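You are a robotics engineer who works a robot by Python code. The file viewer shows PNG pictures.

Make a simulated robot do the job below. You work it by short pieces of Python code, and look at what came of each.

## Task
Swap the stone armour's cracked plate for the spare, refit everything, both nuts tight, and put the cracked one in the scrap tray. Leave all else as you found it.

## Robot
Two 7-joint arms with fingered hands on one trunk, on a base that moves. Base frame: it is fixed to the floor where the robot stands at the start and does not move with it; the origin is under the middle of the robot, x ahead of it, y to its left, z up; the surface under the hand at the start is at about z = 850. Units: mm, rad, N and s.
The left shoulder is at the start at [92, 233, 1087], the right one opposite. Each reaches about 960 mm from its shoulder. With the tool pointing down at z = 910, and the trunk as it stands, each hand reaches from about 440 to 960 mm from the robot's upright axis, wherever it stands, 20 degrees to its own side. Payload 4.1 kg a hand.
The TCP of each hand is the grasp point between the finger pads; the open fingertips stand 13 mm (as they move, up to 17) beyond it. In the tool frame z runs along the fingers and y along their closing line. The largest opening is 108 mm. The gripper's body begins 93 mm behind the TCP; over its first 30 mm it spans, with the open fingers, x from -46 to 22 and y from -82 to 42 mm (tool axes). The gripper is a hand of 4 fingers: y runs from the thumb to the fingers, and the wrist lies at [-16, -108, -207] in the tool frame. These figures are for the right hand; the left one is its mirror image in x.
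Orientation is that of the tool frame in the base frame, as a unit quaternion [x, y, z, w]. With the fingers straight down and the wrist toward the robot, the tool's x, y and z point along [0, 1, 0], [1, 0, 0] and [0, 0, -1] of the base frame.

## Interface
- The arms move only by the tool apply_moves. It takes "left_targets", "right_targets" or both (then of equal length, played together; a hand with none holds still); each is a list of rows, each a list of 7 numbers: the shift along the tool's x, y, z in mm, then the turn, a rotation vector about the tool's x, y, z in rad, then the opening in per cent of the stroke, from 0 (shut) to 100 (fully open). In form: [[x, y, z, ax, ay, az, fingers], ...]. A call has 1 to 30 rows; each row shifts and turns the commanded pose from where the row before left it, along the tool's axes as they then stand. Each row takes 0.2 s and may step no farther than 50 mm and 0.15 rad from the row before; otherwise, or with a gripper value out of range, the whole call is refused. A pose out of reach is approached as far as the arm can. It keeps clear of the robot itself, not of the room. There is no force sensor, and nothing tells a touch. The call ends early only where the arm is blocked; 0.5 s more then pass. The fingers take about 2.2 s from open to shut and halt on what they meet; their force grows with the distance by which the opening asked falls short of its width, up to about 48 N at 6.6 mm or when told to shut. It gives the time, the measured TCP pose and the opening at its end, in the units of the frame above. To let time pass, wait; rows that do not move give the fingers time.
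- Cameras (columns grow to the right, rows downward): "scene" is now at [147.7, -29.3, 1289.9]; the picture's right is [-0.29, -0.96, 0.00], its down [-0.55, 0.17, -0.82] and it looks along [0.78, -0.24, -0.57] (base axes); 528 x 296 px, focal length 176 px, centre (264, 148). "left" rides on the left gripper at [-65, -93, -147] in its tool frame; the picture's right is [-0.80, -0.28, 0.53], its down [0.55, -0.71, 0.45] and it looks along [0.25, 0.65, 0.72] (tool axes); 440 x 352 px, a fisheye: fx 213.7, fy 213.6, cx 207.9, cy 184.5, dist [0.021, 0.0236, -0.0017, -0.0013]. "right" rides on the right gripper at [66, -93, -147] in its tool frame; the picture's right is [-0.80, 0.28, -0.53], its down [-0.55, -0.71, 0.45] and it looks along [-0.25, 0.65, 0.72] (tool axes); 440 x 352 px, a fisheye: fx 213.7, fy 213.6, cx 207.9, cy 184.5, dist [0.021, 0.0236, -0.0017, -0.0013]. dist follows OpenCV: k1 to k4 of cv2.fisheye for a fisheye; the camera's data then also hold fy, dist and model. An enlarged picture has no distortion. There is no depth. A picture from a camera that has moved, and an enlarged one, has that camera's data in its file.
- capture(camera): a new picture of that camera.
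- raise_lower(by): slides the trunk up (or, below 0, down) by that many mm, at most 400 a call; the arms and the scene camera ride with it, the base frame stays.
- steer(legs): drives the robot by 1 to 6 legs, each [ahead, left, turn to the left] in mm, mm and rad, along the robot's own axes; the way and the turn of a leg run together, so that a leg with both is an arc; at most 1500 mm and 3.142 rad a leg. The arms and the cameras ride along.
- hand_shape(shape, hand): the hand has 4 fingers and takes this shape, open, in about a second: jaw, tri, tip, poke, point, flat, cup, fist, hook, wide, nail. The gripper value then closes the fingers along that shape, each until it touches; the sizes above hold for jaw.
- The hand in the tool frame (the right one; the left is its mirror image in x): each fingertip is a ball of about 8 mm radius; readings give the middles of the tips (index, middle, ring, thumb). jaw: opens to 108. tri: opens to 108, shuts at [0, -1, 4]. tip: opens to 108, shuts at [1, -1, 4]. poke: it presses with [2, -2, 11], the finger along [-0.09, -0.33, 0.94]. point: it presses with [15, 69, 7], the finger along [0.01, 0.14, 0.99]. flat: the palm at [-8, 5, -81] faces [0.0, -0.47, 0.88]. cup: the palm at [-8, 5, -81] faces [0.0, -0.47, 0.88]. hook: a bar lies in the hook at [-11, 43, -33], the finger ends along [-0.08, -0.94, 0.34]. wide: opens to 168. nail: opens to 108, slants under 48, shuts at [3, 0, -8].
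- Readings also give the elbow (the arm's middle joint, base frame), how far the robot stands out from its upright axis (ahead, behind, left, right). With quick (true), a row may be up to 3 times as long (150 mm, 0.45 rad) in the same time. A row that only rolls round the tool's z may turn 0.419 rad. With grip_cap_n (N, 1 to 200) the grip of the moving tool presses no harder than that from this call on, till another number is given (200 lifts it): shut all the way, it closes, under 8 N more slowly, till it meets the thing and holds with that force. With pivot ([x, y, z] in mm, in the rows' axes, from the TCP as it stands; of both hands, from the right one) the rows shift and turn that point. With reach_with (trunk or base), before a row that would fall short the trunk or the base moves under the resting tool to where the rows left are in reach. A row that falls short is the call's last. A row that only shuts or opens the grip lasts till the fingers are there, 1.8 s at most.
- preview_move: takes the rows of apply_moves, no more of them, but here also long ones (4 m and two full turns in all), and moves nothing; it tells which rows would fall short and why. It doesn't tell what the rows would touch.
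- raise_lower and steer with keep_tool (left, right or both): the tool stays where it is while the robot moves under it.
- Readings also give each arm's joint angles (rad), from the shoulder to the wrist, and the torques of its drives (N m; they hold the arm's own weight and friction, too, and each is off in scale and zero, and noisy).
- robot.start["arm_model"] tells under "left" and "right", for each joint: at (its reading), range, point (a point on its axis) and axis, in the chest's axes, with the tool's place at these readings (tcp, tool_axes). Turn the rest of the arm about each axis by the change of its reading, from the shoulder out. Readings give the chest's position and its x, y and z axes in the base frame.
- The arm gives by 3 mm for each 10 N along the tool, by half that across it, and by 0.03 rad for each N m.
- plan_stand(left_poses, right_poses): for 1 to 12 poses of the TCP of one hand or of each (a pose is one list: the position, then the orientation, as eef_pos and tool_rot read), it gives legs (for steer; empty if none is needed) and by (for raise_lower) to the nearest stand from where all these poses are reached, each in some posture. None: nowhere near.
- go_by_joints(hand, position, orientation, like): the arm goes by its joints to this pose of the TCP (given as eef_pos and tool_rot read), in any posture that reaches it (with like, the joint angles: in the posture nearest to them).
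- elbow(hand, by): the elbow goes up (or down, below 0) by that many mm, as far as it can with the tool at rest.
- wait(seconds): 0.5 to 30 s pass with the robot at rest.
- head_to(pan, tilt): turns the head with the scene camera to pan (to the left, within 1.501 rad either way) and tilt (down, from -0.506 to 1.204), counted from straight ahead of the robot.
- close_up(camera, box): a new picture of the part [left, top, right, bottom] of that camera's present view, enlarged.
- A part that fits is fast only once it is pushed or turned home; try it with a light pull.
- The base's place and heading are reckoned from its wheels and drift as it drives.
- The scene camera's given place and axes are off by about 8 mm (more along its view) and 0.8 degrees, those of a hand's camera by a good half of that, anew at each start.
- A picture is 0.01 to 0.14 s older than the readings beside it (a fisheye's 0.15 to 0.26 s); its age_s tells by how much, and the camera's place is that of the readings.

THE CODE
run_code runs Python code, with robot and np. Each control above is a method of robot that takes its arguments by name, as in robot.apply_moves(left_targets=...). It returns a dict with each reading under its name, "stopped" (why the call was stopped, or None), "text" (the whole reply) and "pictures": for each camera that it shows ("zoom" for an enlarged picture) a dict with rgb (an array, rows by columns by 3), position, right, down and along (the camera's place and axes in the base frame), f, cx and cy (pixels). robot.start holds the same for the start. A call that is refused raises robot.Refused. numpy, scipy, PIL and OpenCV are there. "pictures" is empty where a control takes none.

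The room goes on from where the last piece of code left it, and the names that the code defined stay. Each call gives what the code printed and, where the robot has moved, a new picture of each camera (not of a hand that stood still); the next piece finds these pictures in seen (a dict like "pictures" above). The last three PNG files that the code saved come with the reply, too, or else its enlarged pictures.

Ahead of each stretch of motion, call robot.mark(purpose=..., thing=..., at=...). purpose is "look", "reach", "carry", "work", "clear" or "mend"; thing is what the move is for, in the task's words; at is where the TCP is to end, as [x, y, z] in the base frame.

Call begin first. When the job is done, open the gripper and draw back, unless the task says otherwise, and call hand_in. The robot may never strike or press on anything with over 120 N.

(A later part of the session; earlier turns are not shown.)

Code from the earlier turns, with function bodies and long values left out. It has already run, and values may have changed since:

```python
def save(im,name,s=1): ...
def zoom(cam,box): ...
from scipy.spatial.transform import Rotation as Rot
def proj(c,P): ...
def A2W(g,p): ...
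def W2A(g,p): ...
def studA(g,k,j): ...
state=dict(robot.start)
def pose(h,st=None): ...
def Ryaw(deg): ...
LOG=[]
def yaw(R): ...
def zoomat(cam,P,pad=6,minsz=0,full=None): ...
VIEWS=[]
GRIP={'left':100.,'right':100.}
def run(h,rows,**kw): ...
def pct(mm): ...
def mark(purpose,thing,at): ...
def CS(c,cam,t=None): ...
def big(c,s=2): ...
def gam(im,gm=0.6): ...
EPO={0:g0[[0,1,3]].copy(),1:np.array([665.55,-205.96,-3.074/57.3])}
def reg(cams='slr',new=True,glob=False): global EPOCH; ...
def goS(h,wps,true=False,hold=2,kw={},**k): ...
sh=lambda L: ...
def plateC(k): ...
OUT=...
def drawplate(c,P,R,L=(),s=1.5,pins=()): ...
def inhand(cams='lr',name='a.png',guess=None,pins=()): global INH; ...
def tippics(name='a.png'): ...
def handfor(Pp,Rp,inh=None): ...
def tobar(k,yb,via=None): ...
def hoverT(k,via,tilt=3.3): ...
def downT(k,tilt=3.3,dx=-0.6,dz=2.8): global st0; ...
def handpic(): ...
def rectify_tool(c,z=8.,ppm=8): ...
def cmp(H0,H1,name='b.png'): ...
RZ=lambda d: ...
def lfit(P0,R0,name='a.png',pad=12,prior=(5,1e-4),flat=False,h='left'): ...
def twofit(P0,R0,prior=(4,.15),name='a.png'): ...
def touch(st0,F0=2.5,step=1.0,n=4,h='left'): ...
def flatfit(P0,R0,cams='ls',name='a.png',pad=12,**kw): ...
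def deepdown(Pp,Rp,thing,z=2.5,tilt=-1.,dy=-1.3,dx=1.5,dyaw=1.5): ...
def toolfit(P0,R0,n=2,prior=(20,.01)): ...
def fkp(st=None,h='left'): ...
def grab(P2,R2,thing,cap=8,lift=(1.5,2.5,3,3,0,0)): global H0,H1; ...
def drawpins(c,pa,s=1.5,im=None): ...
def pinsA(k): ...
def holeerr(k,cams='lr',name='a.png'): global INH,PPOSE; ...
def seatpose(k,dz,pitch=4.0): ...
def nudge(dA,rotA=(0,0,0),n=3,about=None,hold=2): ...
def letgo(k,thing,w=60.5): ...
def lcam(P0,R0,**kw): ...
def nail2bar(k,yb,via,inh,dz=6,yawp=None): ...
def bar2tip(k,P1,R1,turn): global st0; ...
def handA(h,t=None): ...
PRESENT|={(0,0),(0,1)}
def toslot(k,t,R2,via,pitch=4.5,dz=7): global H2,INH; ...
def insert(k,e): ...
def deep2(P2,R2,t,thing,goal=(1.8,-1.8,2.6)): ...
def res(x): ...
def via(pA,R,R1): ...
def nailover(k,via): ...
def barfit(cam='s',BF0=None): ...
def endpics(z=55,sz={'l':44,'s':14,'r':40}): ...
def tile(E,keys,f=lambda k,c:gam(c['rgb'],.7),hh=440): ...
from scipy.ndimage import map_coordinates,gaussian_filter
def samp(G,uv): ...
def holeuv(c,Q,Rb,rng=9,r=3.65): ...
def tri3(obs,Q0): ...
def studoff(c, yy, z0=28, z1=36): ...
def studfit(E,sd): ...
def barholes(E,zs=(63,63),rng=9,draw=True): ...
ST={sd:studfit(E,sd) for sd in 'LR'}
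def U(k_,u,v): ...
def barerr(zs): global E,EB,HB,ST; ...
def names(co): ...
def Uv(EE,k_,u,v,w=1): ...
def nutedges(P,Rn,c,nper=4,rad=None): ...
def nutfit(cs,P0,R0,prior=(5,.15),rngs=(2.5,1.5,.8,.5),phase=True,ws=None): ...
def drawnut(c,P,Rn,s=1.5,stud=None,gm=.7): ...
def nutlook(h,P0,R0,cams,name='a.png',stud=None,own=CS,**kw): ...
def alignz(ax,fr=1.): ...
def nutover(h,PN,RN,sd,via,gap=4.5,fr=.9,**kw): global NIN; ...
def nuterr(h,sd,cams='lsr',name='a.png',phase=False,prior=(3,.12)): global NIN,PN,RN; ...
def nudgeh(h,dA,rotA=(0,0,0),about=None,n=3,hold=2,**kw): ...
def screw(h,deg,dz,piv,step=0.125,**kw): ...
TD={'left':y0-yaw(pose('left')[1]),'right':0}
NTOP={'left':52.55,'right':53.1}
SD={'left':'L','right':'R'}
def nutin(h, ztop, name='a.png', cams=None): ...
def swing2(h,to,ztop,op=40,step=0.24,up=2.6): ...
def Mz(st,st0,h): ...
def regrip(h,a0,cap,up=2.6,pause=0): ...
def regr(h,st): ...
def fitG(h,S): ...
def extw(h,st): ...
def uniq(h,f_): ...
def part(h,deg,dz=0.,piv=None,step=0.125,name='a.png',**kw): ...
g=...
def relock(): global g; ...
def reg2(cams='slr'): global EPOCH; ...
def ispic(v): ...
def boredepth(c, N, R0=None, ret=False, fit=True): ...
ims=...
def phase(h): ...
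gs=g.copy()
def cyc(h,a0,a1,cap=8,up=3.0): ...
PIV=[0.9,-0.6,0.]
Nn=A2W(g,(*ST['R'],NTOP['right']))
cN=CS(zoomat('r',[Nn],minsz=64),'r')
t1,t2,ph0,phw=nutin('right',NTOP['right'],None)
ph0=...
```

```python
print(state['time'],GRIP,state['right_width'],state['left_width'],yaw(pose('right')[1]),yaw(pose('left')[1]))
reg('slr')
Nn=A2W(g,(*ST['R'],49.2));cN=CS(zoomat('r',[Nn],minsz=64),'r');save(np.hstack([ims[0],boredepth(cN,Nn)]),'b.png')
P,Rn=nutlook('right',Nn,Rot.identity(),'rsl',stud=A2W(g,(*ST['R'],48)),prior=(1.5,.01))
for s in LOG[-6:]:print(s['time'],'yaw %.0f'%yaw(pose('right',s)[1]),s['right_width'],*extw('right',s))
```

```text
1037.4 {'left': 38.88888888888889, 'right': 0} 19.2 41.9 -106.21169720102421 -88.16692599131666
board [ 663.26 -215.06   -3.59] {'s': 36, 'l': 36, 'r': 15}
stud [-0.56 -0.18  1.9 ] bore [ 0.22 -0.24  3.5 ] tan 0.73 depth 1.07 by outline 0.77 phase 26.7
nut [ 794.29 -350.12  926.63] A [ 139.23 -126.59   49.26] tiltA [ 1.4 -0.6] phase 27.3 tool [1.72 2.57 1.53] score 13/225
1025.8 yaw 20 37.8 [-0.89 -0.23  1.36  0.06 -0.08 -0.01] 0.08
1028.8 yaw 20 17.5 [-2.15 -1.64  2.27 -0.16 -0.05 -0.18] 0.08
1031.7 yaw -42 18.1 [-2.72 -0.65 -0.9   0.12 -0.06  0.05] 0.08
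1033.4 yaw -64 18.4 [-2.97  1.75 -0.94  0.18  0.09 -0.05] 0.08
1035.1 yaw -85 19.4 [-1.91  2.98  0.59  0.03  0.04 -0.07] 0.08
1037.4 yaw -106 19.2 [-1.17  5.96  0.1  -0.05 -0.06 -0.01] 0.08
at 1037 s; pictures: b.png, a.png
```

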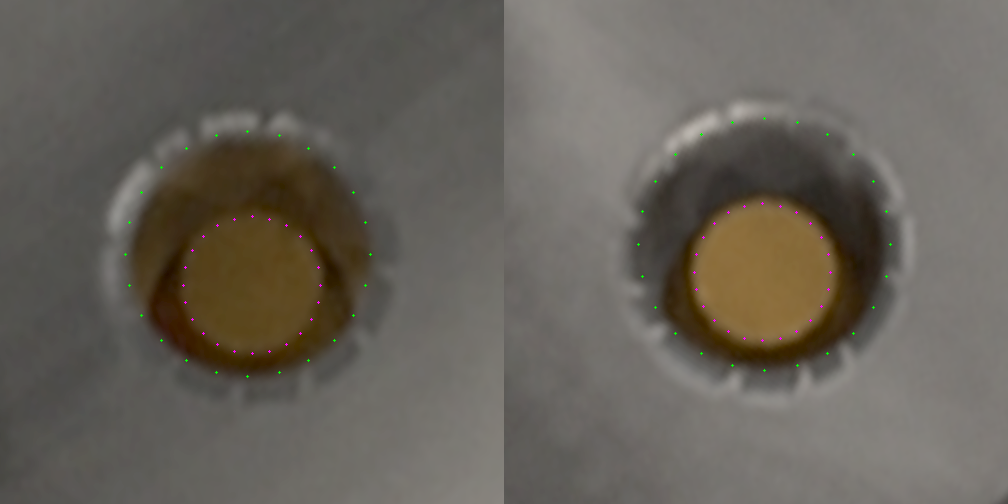

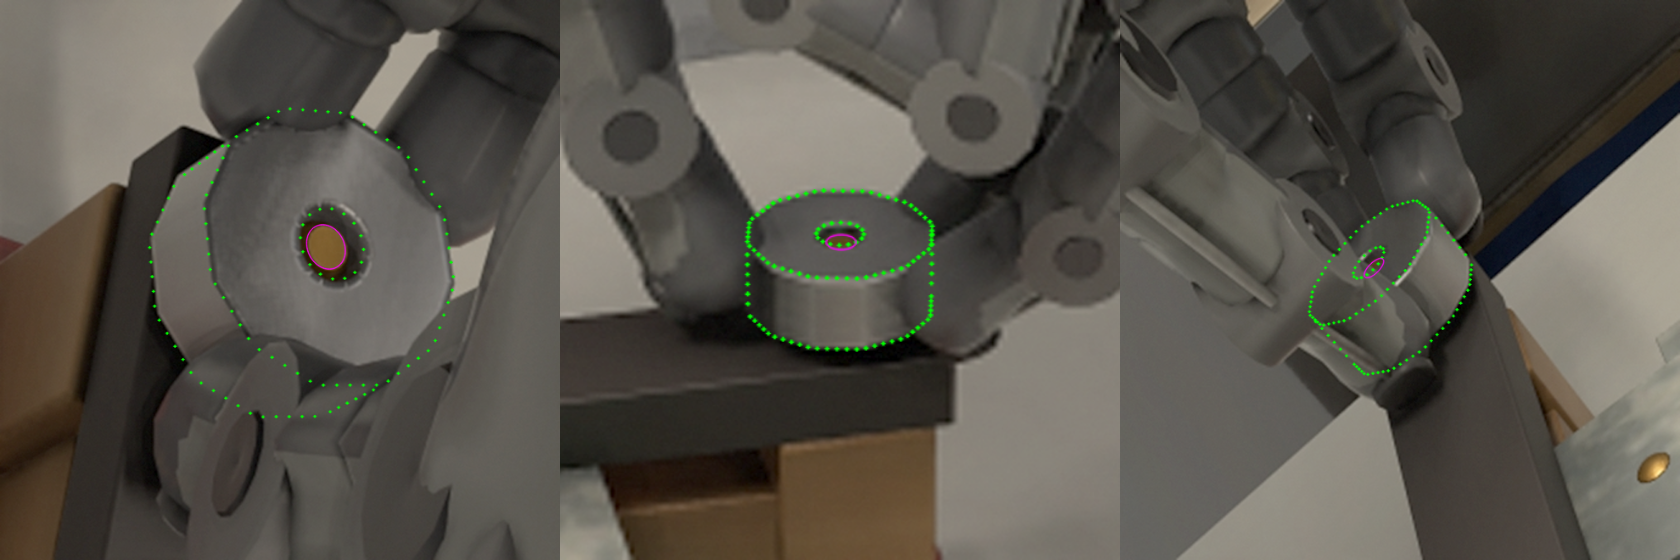

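```python
def borephase(h,cam=None,ret=False):
    # angle of the nut on the board (mod 30 deg) from the twelve gaps in the bore's bevel
    cam=cam or h[0];N=A2W(g,(*ST[SD[h]],49.15));c=CS(zoomat(cam,[N],minsz=44,pad=0),cam);Gm=gaussian_filter(c['rgb'].astype(float).mean(2),.7)
    th=np.linspace(0,2*np.pi,360,endpoint=False);D=np.stack([np.cos(th+g[3]),np.sin(th+g[3]),0*th],1);best=None
    def prof(Q,rs):return np.mean([samp(Gm,proj(c,Q+D*r_)) for r_ in rs],0)
    for dx in np.arange(-1.6,1.61,.1):
        for dy in np.arange(-1.6,1.61,.1):
            Q=N+[dx,dy,0];i1=prof(Q,(3.65,3.8));i2=prof(Q,(4.35,));i3=prof(Q,(4.6,));d=np.abs(i1-i2)/(i2+5);d=np.minimum(d,.15);z=(d*np.exp(12j*th)).mean();sc=abs(z)-.3*np.minimum(np.abs(i2-i3)/(i2+5),.15).mean()
            if best is None or sc>best[0]:best=(sc,z,dx,dy)
    return round(float((np.degrees(np.angle(-best[1]))/12)%30),1),round(float(abs(best[1])),3),np.round(best[2:],1).tolist()
print('left',borephase('left'),'right',borephase('right'))
NTOP['right']=49.15
regrip('right',-30,17,up=2.8,pause=5);reg('slr');print('gripped',borephase('right'),state['right_width'],extw('right',state)[0])
def part2(h,deg,piv,**kw):
    y0=yaw(pose(h)[1]);r=screw(h,-deg,0.,piv,step=0.09,**kw);y1=yaw(pose(h)[1]);reg('slr');t1,t2,ph,phw=nutin(h,NTOP[h]);W=extw(h,state)[0];b=borephase(h)
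    print('  hand %.1f->%.1f'%(y0,y1),'bore phase',b,'outline %.1f'%((phw-np.degrees(g[3]))%30),'tool',t1.round(1),'w',state[h+'_width'],'F',W[:3],'Mz',W[5],r['stopped']);return b[0],t1,W
for i in range(2):
    gy=g[3];b,t1,W=part2('right',15,[1.0,0,0])
    if np.abs(t1[:2]).max()>4.5 or abs(g[3]-gy)>np.radians(1.2) or state['right_width']<12:break
```

```text
left (14.9, 0.006, [0.0, 0.8]) right (29.5, 0.008, [-0.3, 0.2])
board [ 663.57 -214.73   -3.55] {'s': 36, 'l': 36, 'r': 18}
 in tool [0.5 1.  1.2] [0.5 0.5 1.1] phase w 27.2
board [ 663.83 -214.13   -3.55] {'s': 36, 'l': 36, 'r': 17}
gripped (29.2, 0.006, [0.4, 0.0]) 14.8 [ 0.17 -0.03 -0.23  0.25  0.04  0.15]
board [ 663.77 -214.5    -3.52] {'s': 36, 'l': 36, 'r': 18}
  hand -30.0->-44.7 bore phase (14.1, 0.008, [0.1, -0.3]) outline 19.1 tool [ 3.4 -1.8  4.3] w 15.9 F [ 3.1   1.21 -1.27] Mz -0.02 None
board [ 663.69 -214.48   -3.47] {'s': 36, 'l': 36, 'r': 9}
  hand -44.7->-59.5 bore phase (2.5, 0.001, [0.2, 0.0]) outline 12.1 tool [ 2.5 -1.5  4.5] w 14.9 F [ 5.74  1.23 -1.4 ] Mz -0.14 None
at 1047 s; pictures: scene, right, a.png
```

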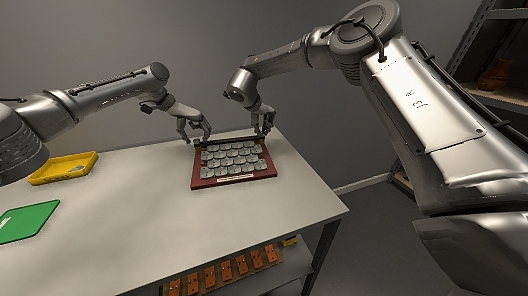

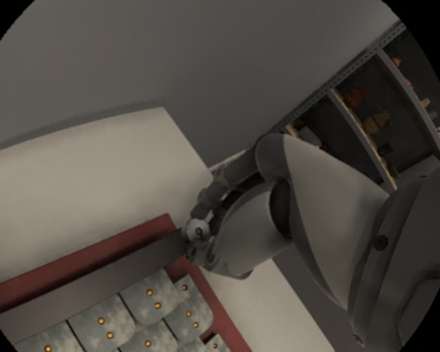

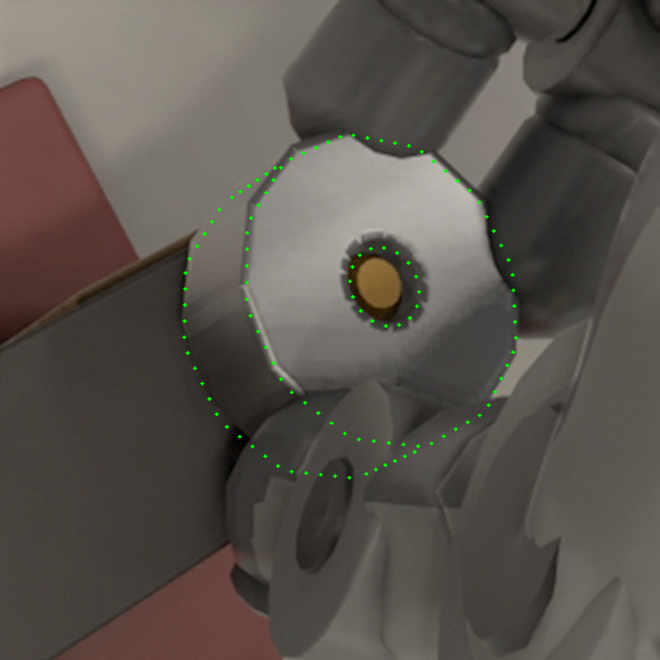

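```python
for i in range(3):
    gy=g[3];b,t1,W=part2('right',15,[1.6,-0.8,0])
    if np.abs(t1[:2]).max()>5 or abs(g[3]-gy)>np.radians(1.2) or state['right_width']<11:break
```

```text
board [ 663.26 -214.2    -3.39] {'s': 36, 'l': 36, 'r': 11}
  hand -59.5->-74.4 bore phase (26.0, 0.001, [0.3, 0.1]) outline 26.8 tool [ 3.6 -1.9  4.5] w 12.2 F [ 5.57  0.64 -1.61] Mz -0.12 None
board [ 663.8  -213.94   -3.28] {'s': 36, 'l': 36, 'r': 10}
  hand -74.4->-89.4 bore phase (18.6, 0.007, [0.5, 0.8]) outline 14.3 tool [ 3.6 -1.1  5.5] w 12.2 F [ 5.68  1.17 -0.62] Mz -0.16 None
board [ 663.82 -214.77   -3.22] {'s': 36, 'l': 36, 'r': 12}
  hand -89.4->-104.2 bore phase (7.7, 0.014, [0.0, 0.5]) outline 12.0 tool [3.7 1.6 4.4] w 10.3 F [ 3.59  0.17 -0.68] Mz -0.18 None
at 1051 s; pictures: scene, right, a.png
```

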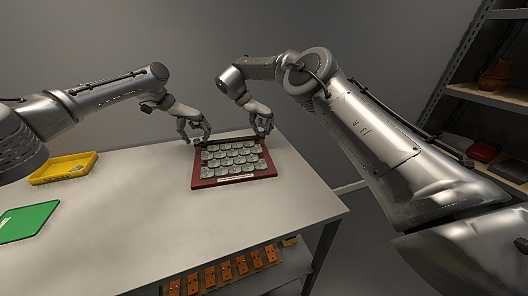

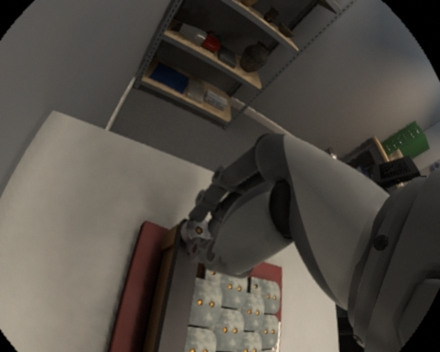

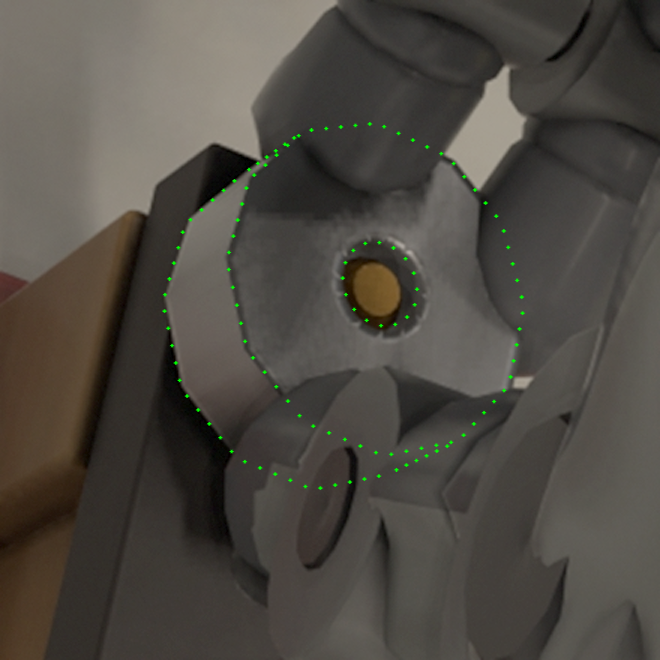

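```python
mark('clear','right nut',pose('right')[0]);run('right',[[0,0,0,0,0,0,pct(42)]]*3);reg2();print('right phase',phase('right'),'left phase',phase('left'),extw('right',state)[0])
out=[]
for h in ('left','right'):
    Nn=A2W(g,(*ST[SD[h]],49.15));cN=CS(zoomat(h[0],[Nn],minsz=64),h[0]);out.append(boredepth(cN,Nn))
save(np.hstack([ims[0]]+out),'b.png')
t1,t2,ph,phw=nutin('right',49.1);print(t1,t2)
```

```text
board [ 664.86 -214.79   -3.22] {'s': 36, 'l': 36, 'r': 12}
right phase [10.8 10.6] left phase [19.6 19.8] [-0.56  0.26 -0.56 -0.03 -0.01 -0.07]
stud [-0.88 -0.12  1.9 ] bore [-0.02 -0.12  3.5 ] tan 0.75 depth 1.14 by outline 1.17 phase 16.3
stud [-0.68 -0.12  1.9 ] bore [ 0.06 -0.18  3.5 ] tan 0.69 depth 1.07 by outline 0.98 phase 7.3
[ 3.05 -2.19  4.14] [ 2.93 -2.96  3.67]
at 1053 s; pictures: scene, right, b.png, a.png
```

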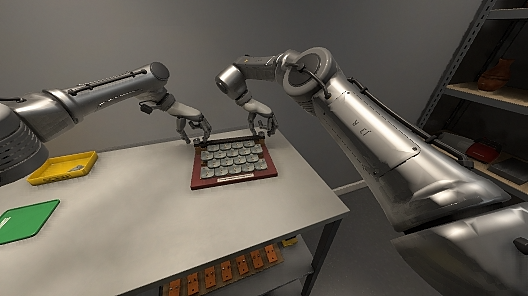

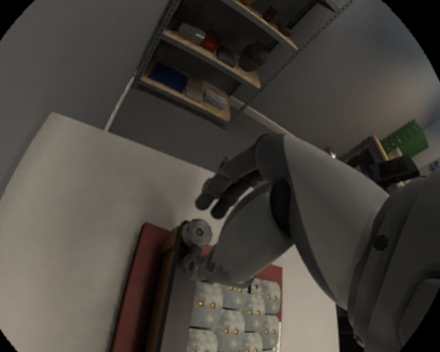

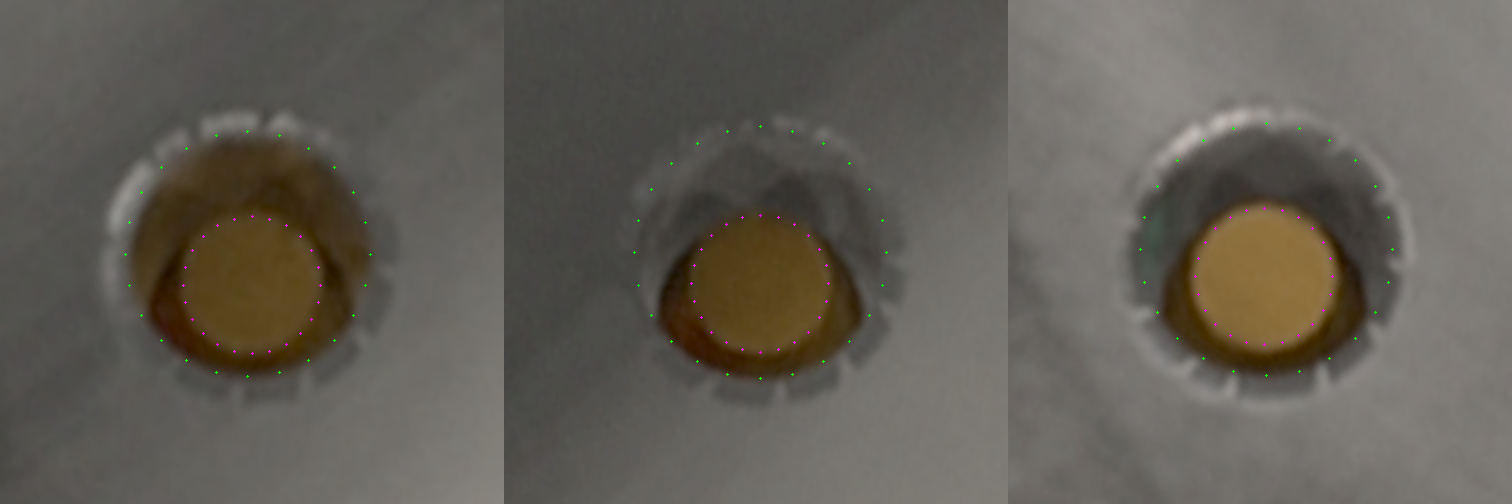

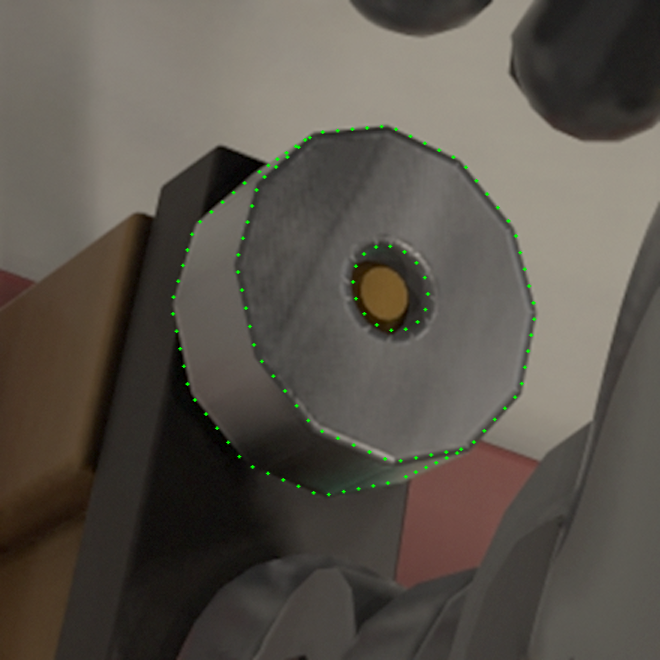

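```python
PIV=[0.3,-0.6,0.]
regrip('right',-62,18,up=2.0,pause=6);reg('slr');t1,t2,ph,phw=nutin('right',49.15,'b.png');print('gripped',t1.round(1),t2.round(1),state['right_width'],extw('right',state)[0])
if state['right_width']>13 and np.abs(t1[:2]).max()<4.5:
    for i in range(2):
        gy=g[3];b,t1,W=part2('right',16,[float(np.clip(t1[0],-1,2)),float(np.clip(t1[1],-1.5,1.5)),0])
        if np.abs(t1[:2]).max()>5 or state['right_width']<12:break
mark('clear','right nut',pose('right')[0]);run('right',[[0,0,0,0,0,0,pct(42)]]*3);reg2();print('right phase',phase('right'),extw('right',state)[0]);_=nutin('right',49.1,'c.png')
```

```text
board [ 664.35 -215.04   -2.91] {'s': 36, 'l': 36, 'r': 6}
 in tool [-0.5  1.7  2.3] [-1.5  1.7  1.9] phase w 12.4
board [ 664.06 -214.38   -3.16] {'s': 36, 'l': 36, 'r': 10}
gripped [ 2.7 -1.   1.6] [ 2.7 -1.1  0.7] 16.0 [ 1.25  1.09 -1.3   0.13  0.05 -0.04]
board [ 664.04 -214.32   -3.17] {'s': 36, 'l': 36, 'r': 10}
  hand -62.2->-78.1 bore phase (8.4, 0.001, [0.4, 0.4]) outline 10.4 tool [ 0.7 -0.5  1.1] w 15.2 F [-3.19  2.38 -2.13] Mz -0.13 None
board [ 664.8 -215.1   -3.3] {'s': 36, 'l': 36, 'r': 12}
  hand -78.1->-93.7 bore phase (5.2, 0.008, [0.1, 0.5]) outline 8.8 tool [ 0.5 -0.6  3. ] w 11.6 F [-2.19 -0.52 -2.22] Mz -0.25 None
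board [ 664.49 -215.1    -3.31] {'s': 36, 'l': 36, 'r': 12}
right phase [9. 9.] [-0.01 -0.58 -1.51  0.02  0.04 -0.05]
at 1063 s; pictures: scene, right, b.png, a.png, c.png
```

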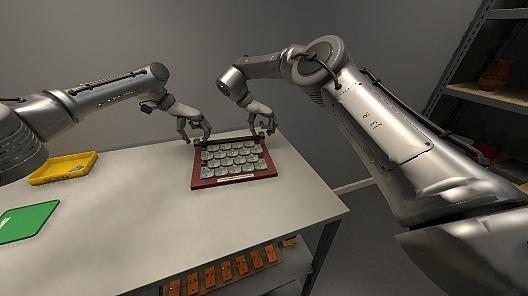

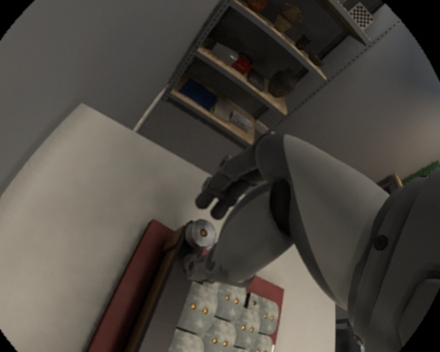

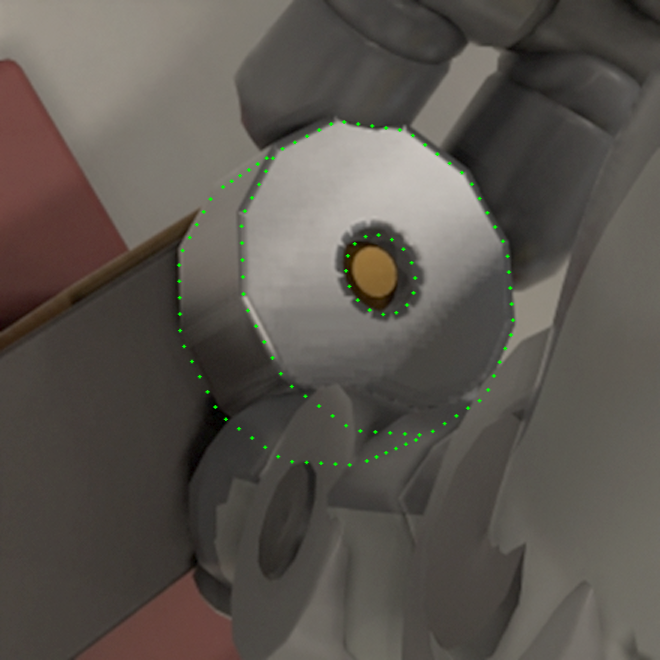

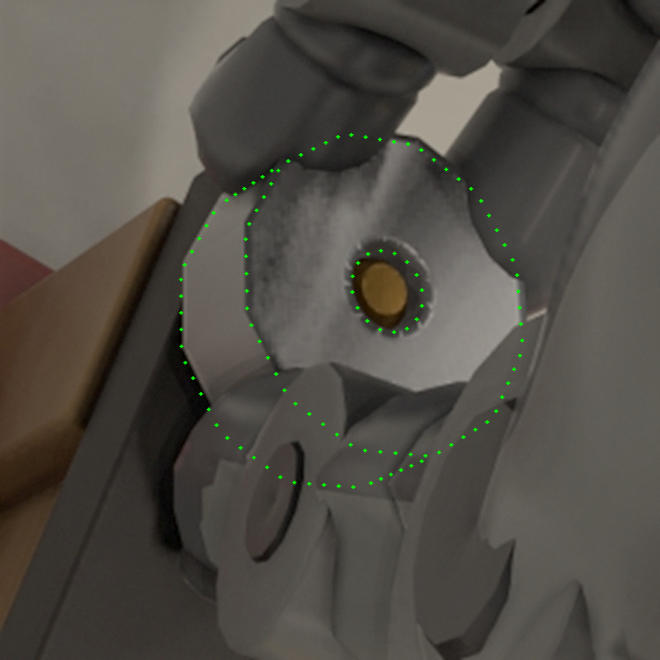

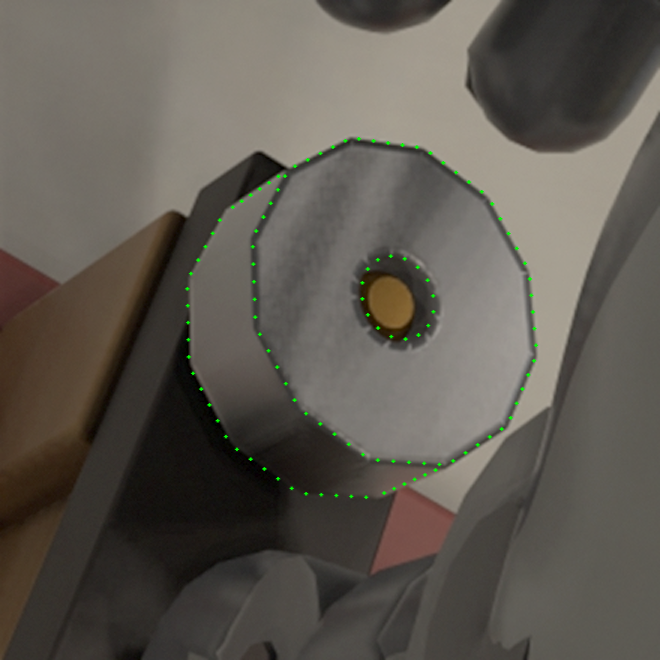

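```python
p,R=pose('right');PK=np.array([680,-440,1010.]);mark('clear','right nut',PK)
goS('right',[(p+[0,0,40],R,pct(46)),(p+[-40,-35,72],Ryaw(-55),pct(70)),(PK,Ryaw(10),100)],v=30,rnd=25,hold=1)
NTOP['left']=49.15;PIV=[0.5,-0.6,0.];print('left before',phase('left') if reg2() else None)
regrip('left',-52,18,up=2.2,pause=6);reg('slr');t1,t2,ph,phw=nutin('left',49.15,'b.png');print('gripped',t1.round(1),t2.round(1),state['left_width'],extw('left',state)[0])
if state['left_width']>13 and np.abs(t1[:2]).max()<4.5:
    for i in range(2):
        gy=g[3];b,t1,W=part2('left',16,[float(np.clip(t1[0],-1.5,1.5)),float(np.clip(t1[1],-1.5,1.5)),0])
        if np.abs(t1[:2]).max()>5 or state['left_width']<12:break
mark('clear','left nut',pose('left')[0]);run('left',[[0,0,0,0,0,0,pct(42)]]*3);reg2();print('left phase',phase('left'),extw('left',state)[0]);_=nutin('left',49.1,'c.png')
```

```text
board [ 664.26 -213.8    -3.29] {'s': 36, 'l': 36, 'r': 36}
left before [20.1 20. ]
board [ 664.55 -213.25   -3.16] {'s': 36, 'l': 36, 'r': 36}
 in tool [ 1.2 -0.1  3.5] [0.5 0.1 3.3] phase w 16.0
board [ 664.31 -213.81   -3.22] {'s': 36, 'l': 36, 'r': 36}
gripped [-2.4 -1.2  0.9] [-2.9 -1.   0.7] 16.7 [-2.45 -0.19 -0.97 -0.01 -0.01  0.04]
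board [ 664.07 -213.52   -3.19] {'s': 36, 'l': 36, 'r': 36}
  hand -52.2->-67.5 bore phase (16.7, 0.006, [0.0, 0.8]) outline 18.8 tool [-3.3 -2.   1.3] w 15.7 F [-2.54 -0.68 -0.26] Mz -0.15 None
board [ 664.15 -213.85   -3.11] {'s': 36, 'l': 36, 'r': 36}
  hand -67.5->-83.8 bore phase (17.0, 0.005, [-0.1, 0.7]) outline 20.4 tool [-2.7 -2.1  1.8] w 12.7 F [-5.61 -1.92 -0.59] Mz -0.04 None
board [ 664.15 -213.91   -3.13] {'s': 36, 'l': 36, 'r': 36}
left phase [18.7 18.9] [-0.09  0.39 -0.69 -0.01 -0.01  0.01]
at 1078 s; pictures: scene, right, left, b.png, a.png, c.png
```

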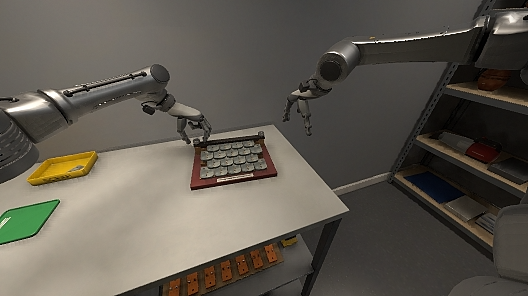

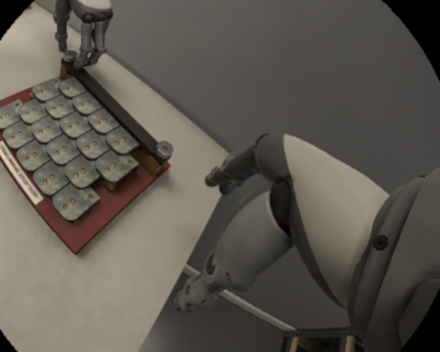

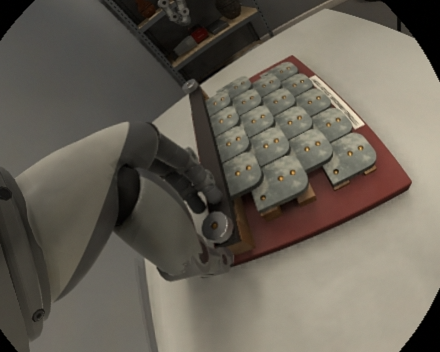

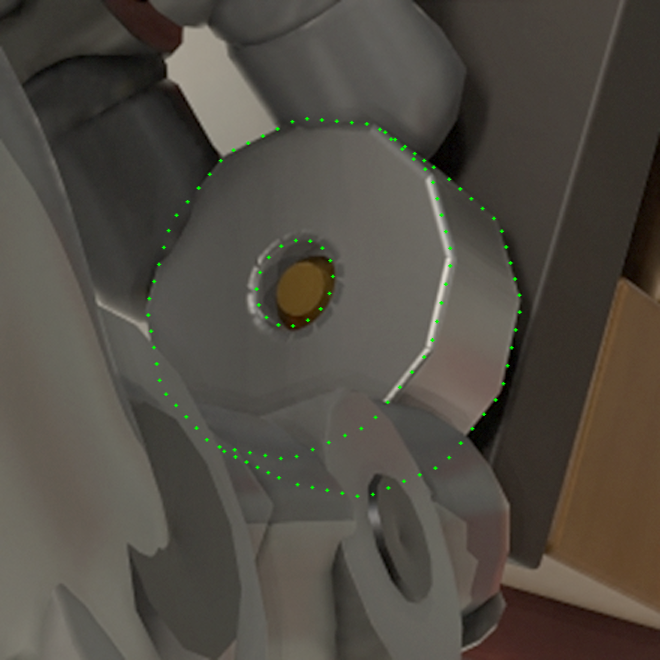

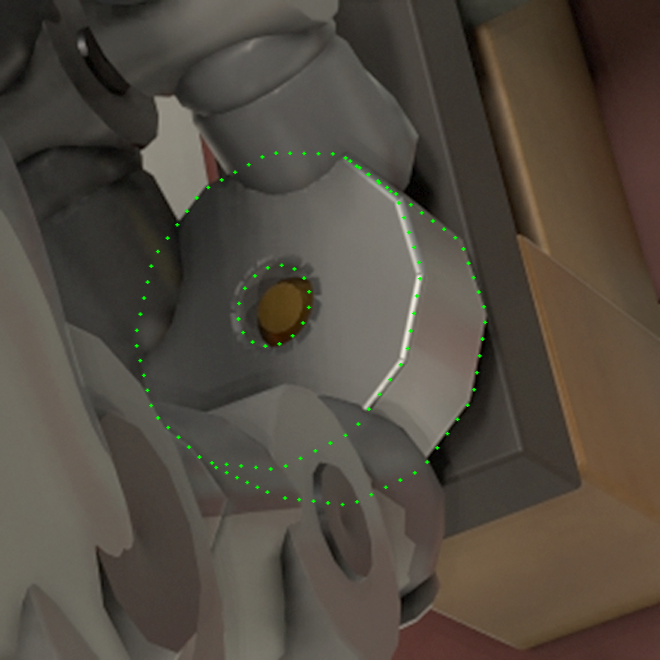

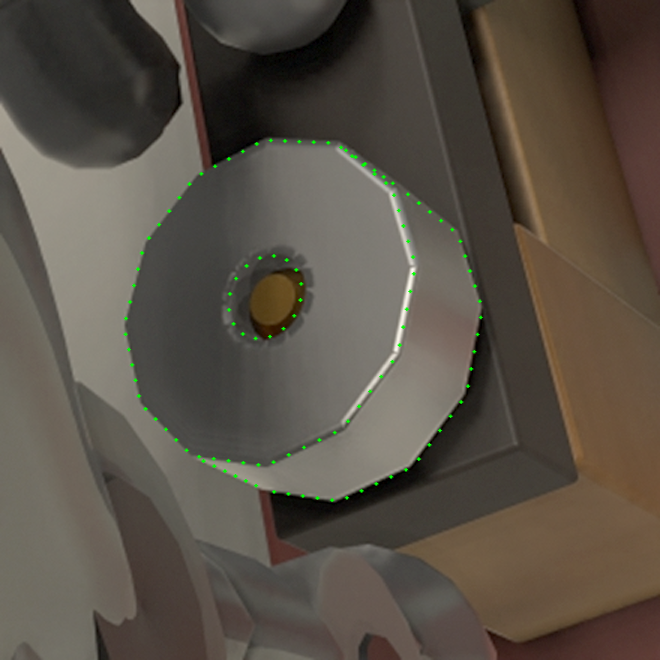

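```python
p,R=pose('left');PK=np.array([690,60,1030.]);mark('clear','left nut',PK)
goS('left',[(p+[0,0,40],R,pct(46)),(p+[-45,45,80],Ryaw(-55),pct(70)),(PK,Ryaw(-20),100)],v=30,rnd=25,hold=3)
reg2('sr');print('board moved',(g[:2]-EPO[0][:2]).round(1),np.degrees(g[3]-EPO[0][2]).round(1))
save(gam(big(zoom('scene',[180,122,300,194]),2.6),.7),'a.png')
save(gam(big(zoom('scene',[0,135,180,250]),2.4),.7),'b.png')
R0=Rot.from_euler('z',g[3])
for k in sorted(PRESENT):
    P0=A2W(g,plateC(k));cs=[]
    for cam in 'sr':
        try:cs.append(CS(zoomat(cam,P0+R0.apply(OUT),pad=5),cam))
        except robot.Refused:pass
    d=[]
    for j in (0,1):
        obs=[(CS(v['c'],v['cam']),np.array(q),1) for v in VIEWS if v['shot'][1]==state['time'] for kk,jj,q,rad in v['pts'] if kk==k and jj==j]
        if len(obs)>=2:
            Q0=A2W(g,studA(g,k,j));Q,r_=tri3(obs,Q0);d.append((W2A(g,Q)-studA(g,k,j)).round(1).tolist())
    print(k,d)
for h in ('left','right'):nutlook(h,A2W(g,(*ST[SD[h]],49.15)),Rot.identity(),'rs',name='c.png',prior=(1.5,.01))
```

```text
board [ 664.67 -214.33   -3.12] {'s': 36, 'r': 36}
board moved [-2.1 -5.5] -0.5
(0, 0) [[-0.1, -0.0, -0.0], [-0.1, -0.0, -0.1]]
(0, 1) [[-0.1, 0.2, -0.1], [-0.1, 0.2, 0.0]]
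(0, 2) [[-0.2, -0.0, 0.0], [-0.1, -0.1, -0.1]]
(0, 3) [[0.0, -0.0, 0.0], [0.0, -0.2, 0.0]]
(0, 4) [[-0.1, -0.3, 0.1], [-0.1, -0.3, 0.1]]
(1, 0) [[0.1, -0.2, -0.1], [0.1, -0.4, -0.1]]
(1, 1) [[0.1, 0.4, -0.0], [0.1, 0.4, -0.1]]
(1, 2) [[0.0, 0.2, 0.0], [0.1, 0.2, -0.1]]
(1, 3) [[0.3, 0.2, -0.2], [0.2, 0.2, 0.0]]
(2, 0) [[-0.0, -0.0, 0.1], [-0.0, -0.1, 0.0]]
(2, 1) [[0.0, 0.1, 0.0], [-0.1, -0.1, 0.1]]
(2, 2) [[0.2, 0.1, 0.0], [0.2, -0.0, 0.0]]
(2, 3) [[-0.0, 0.2, 0.1], [0.1, 0.3, -0.1]]
(2, 4) [[-0.0, -0.0, -0.1], [-0.1, -0.0, -0.1]]
(3, 0) [[0.1, -0.0, -0.0], [0.0, -0.4, 0.1]]
(3, 1) [[-0.1, 0.1, 0.0], [-0.2, -0.1, 0.1]]
(3, 2) [[-0.0, 0.1, 0.0], [-0.0, 0.0, 0.0]]
(3, 3) [[0.0, -0.1, -0.1], [-0.1, -0.2, 0.1]]
nut [811.08 -94.27 926.59] A [139.65 127.86  49.22] tiltA [0.5 0.3] phase 28.4 tool [-103.41  165.63  101.98] score 29/167
nut [ 797.81 -348.49  926.11] A [ 140.25 -126.71   48.75] tiltA [ 0.4 -0. ] phase 4.4 tool [ 68.13 132.86  80.8 ] score 47/168
at 1081 s; pictures: scene, left, a.png, b.png, c.png
```

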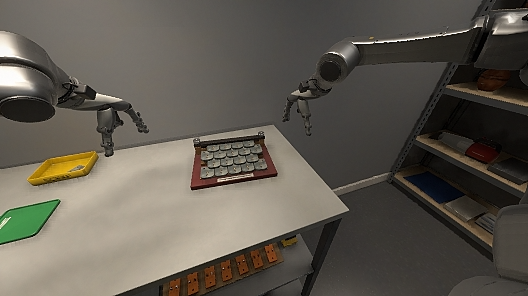

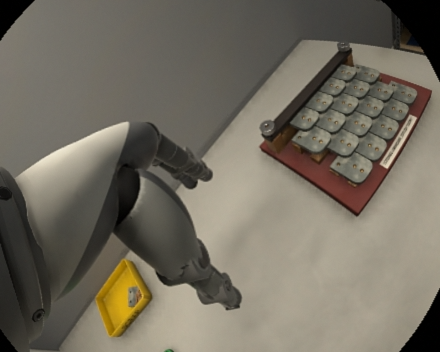

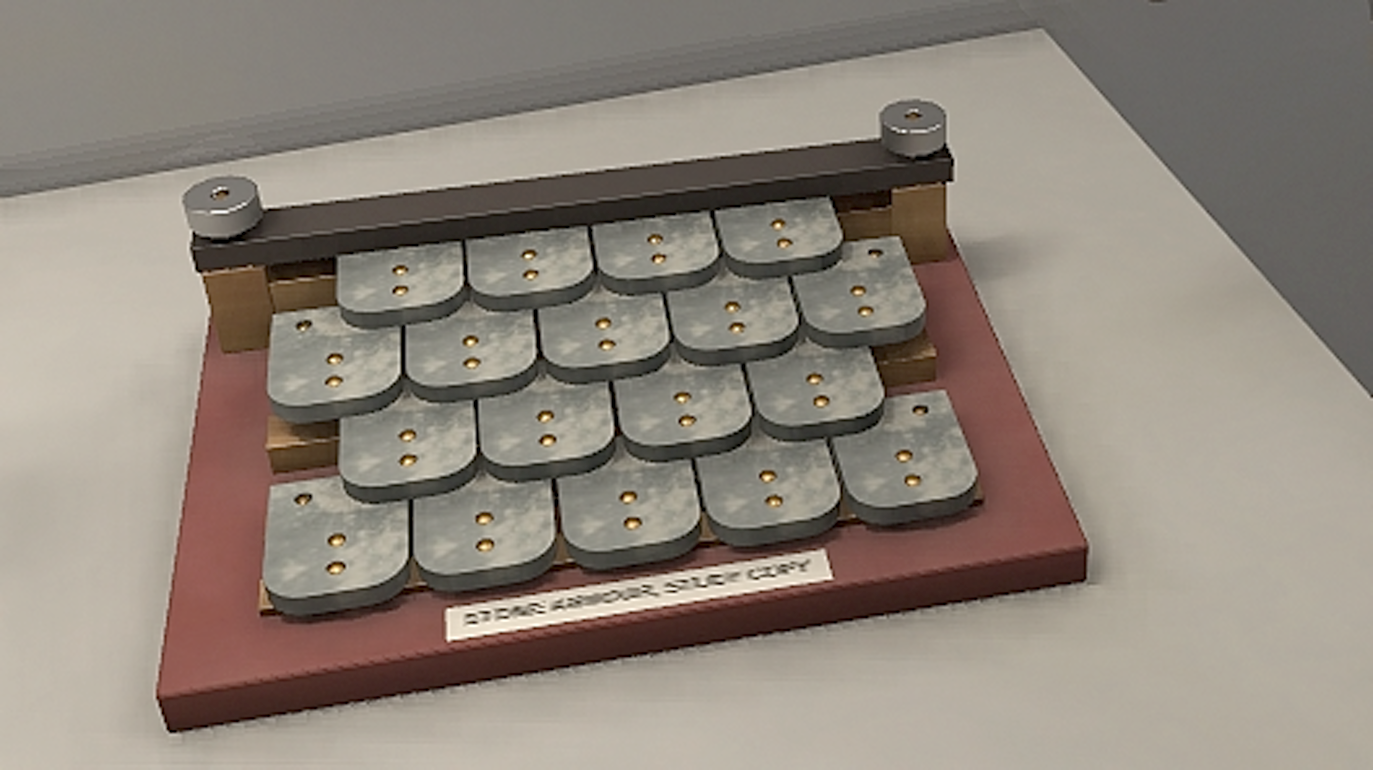

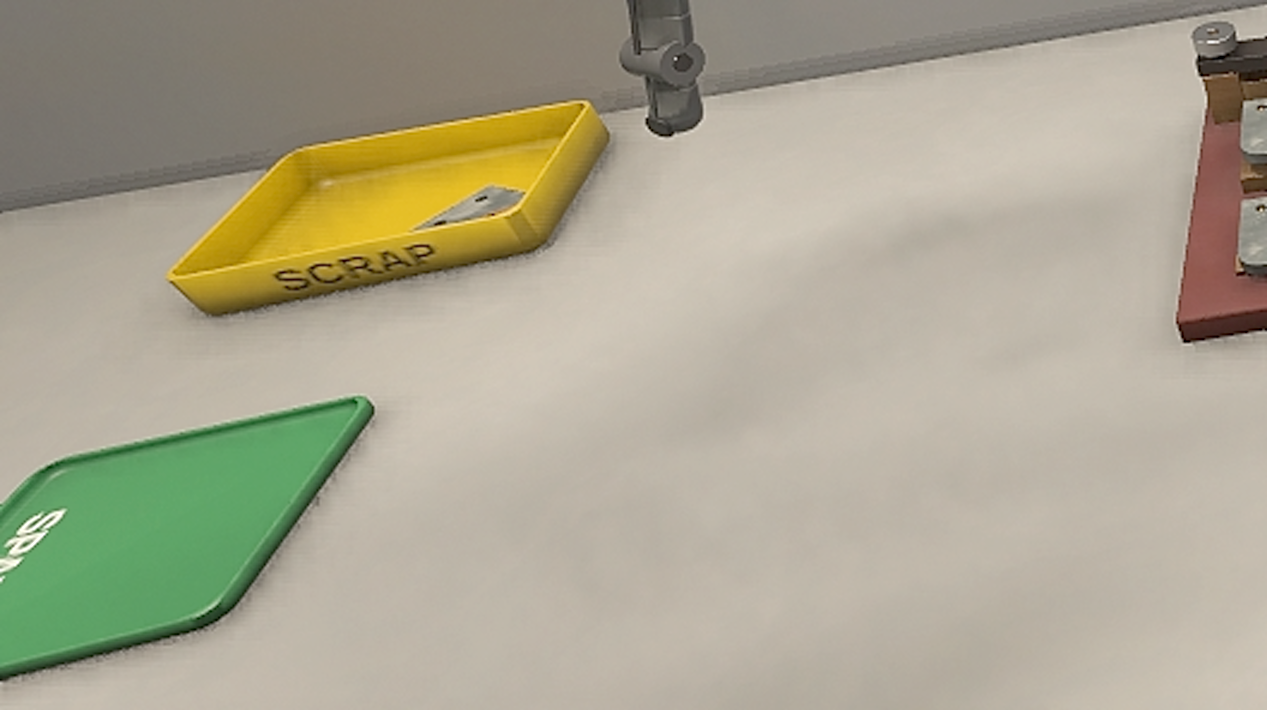

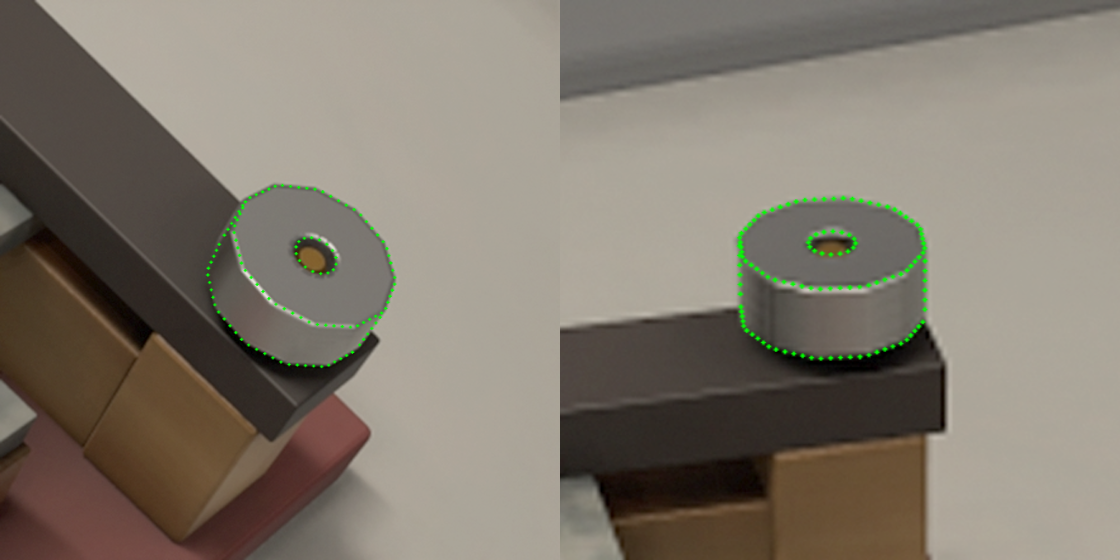

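```python
save(gam(big(zoom('left',[85,255,170,340]),2),.7),'a.png');print(state['left_width'],state['right_width'],pose('left')[0],pose('right')[0])
```

```text
104.4 104.6 [ 690.3   59.4 1028.2] [ 678.9 -439.  1008. ]
at 1081 s; pictures: a.png
```

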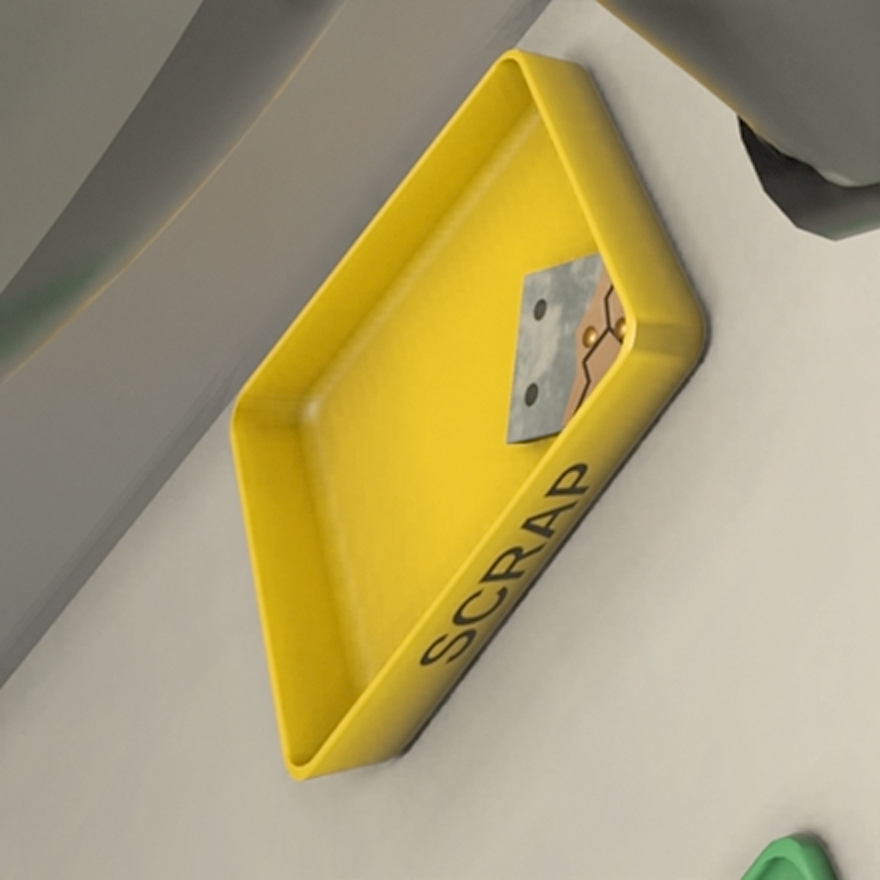

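Request:
hand_in()

```text
Handed in.
```

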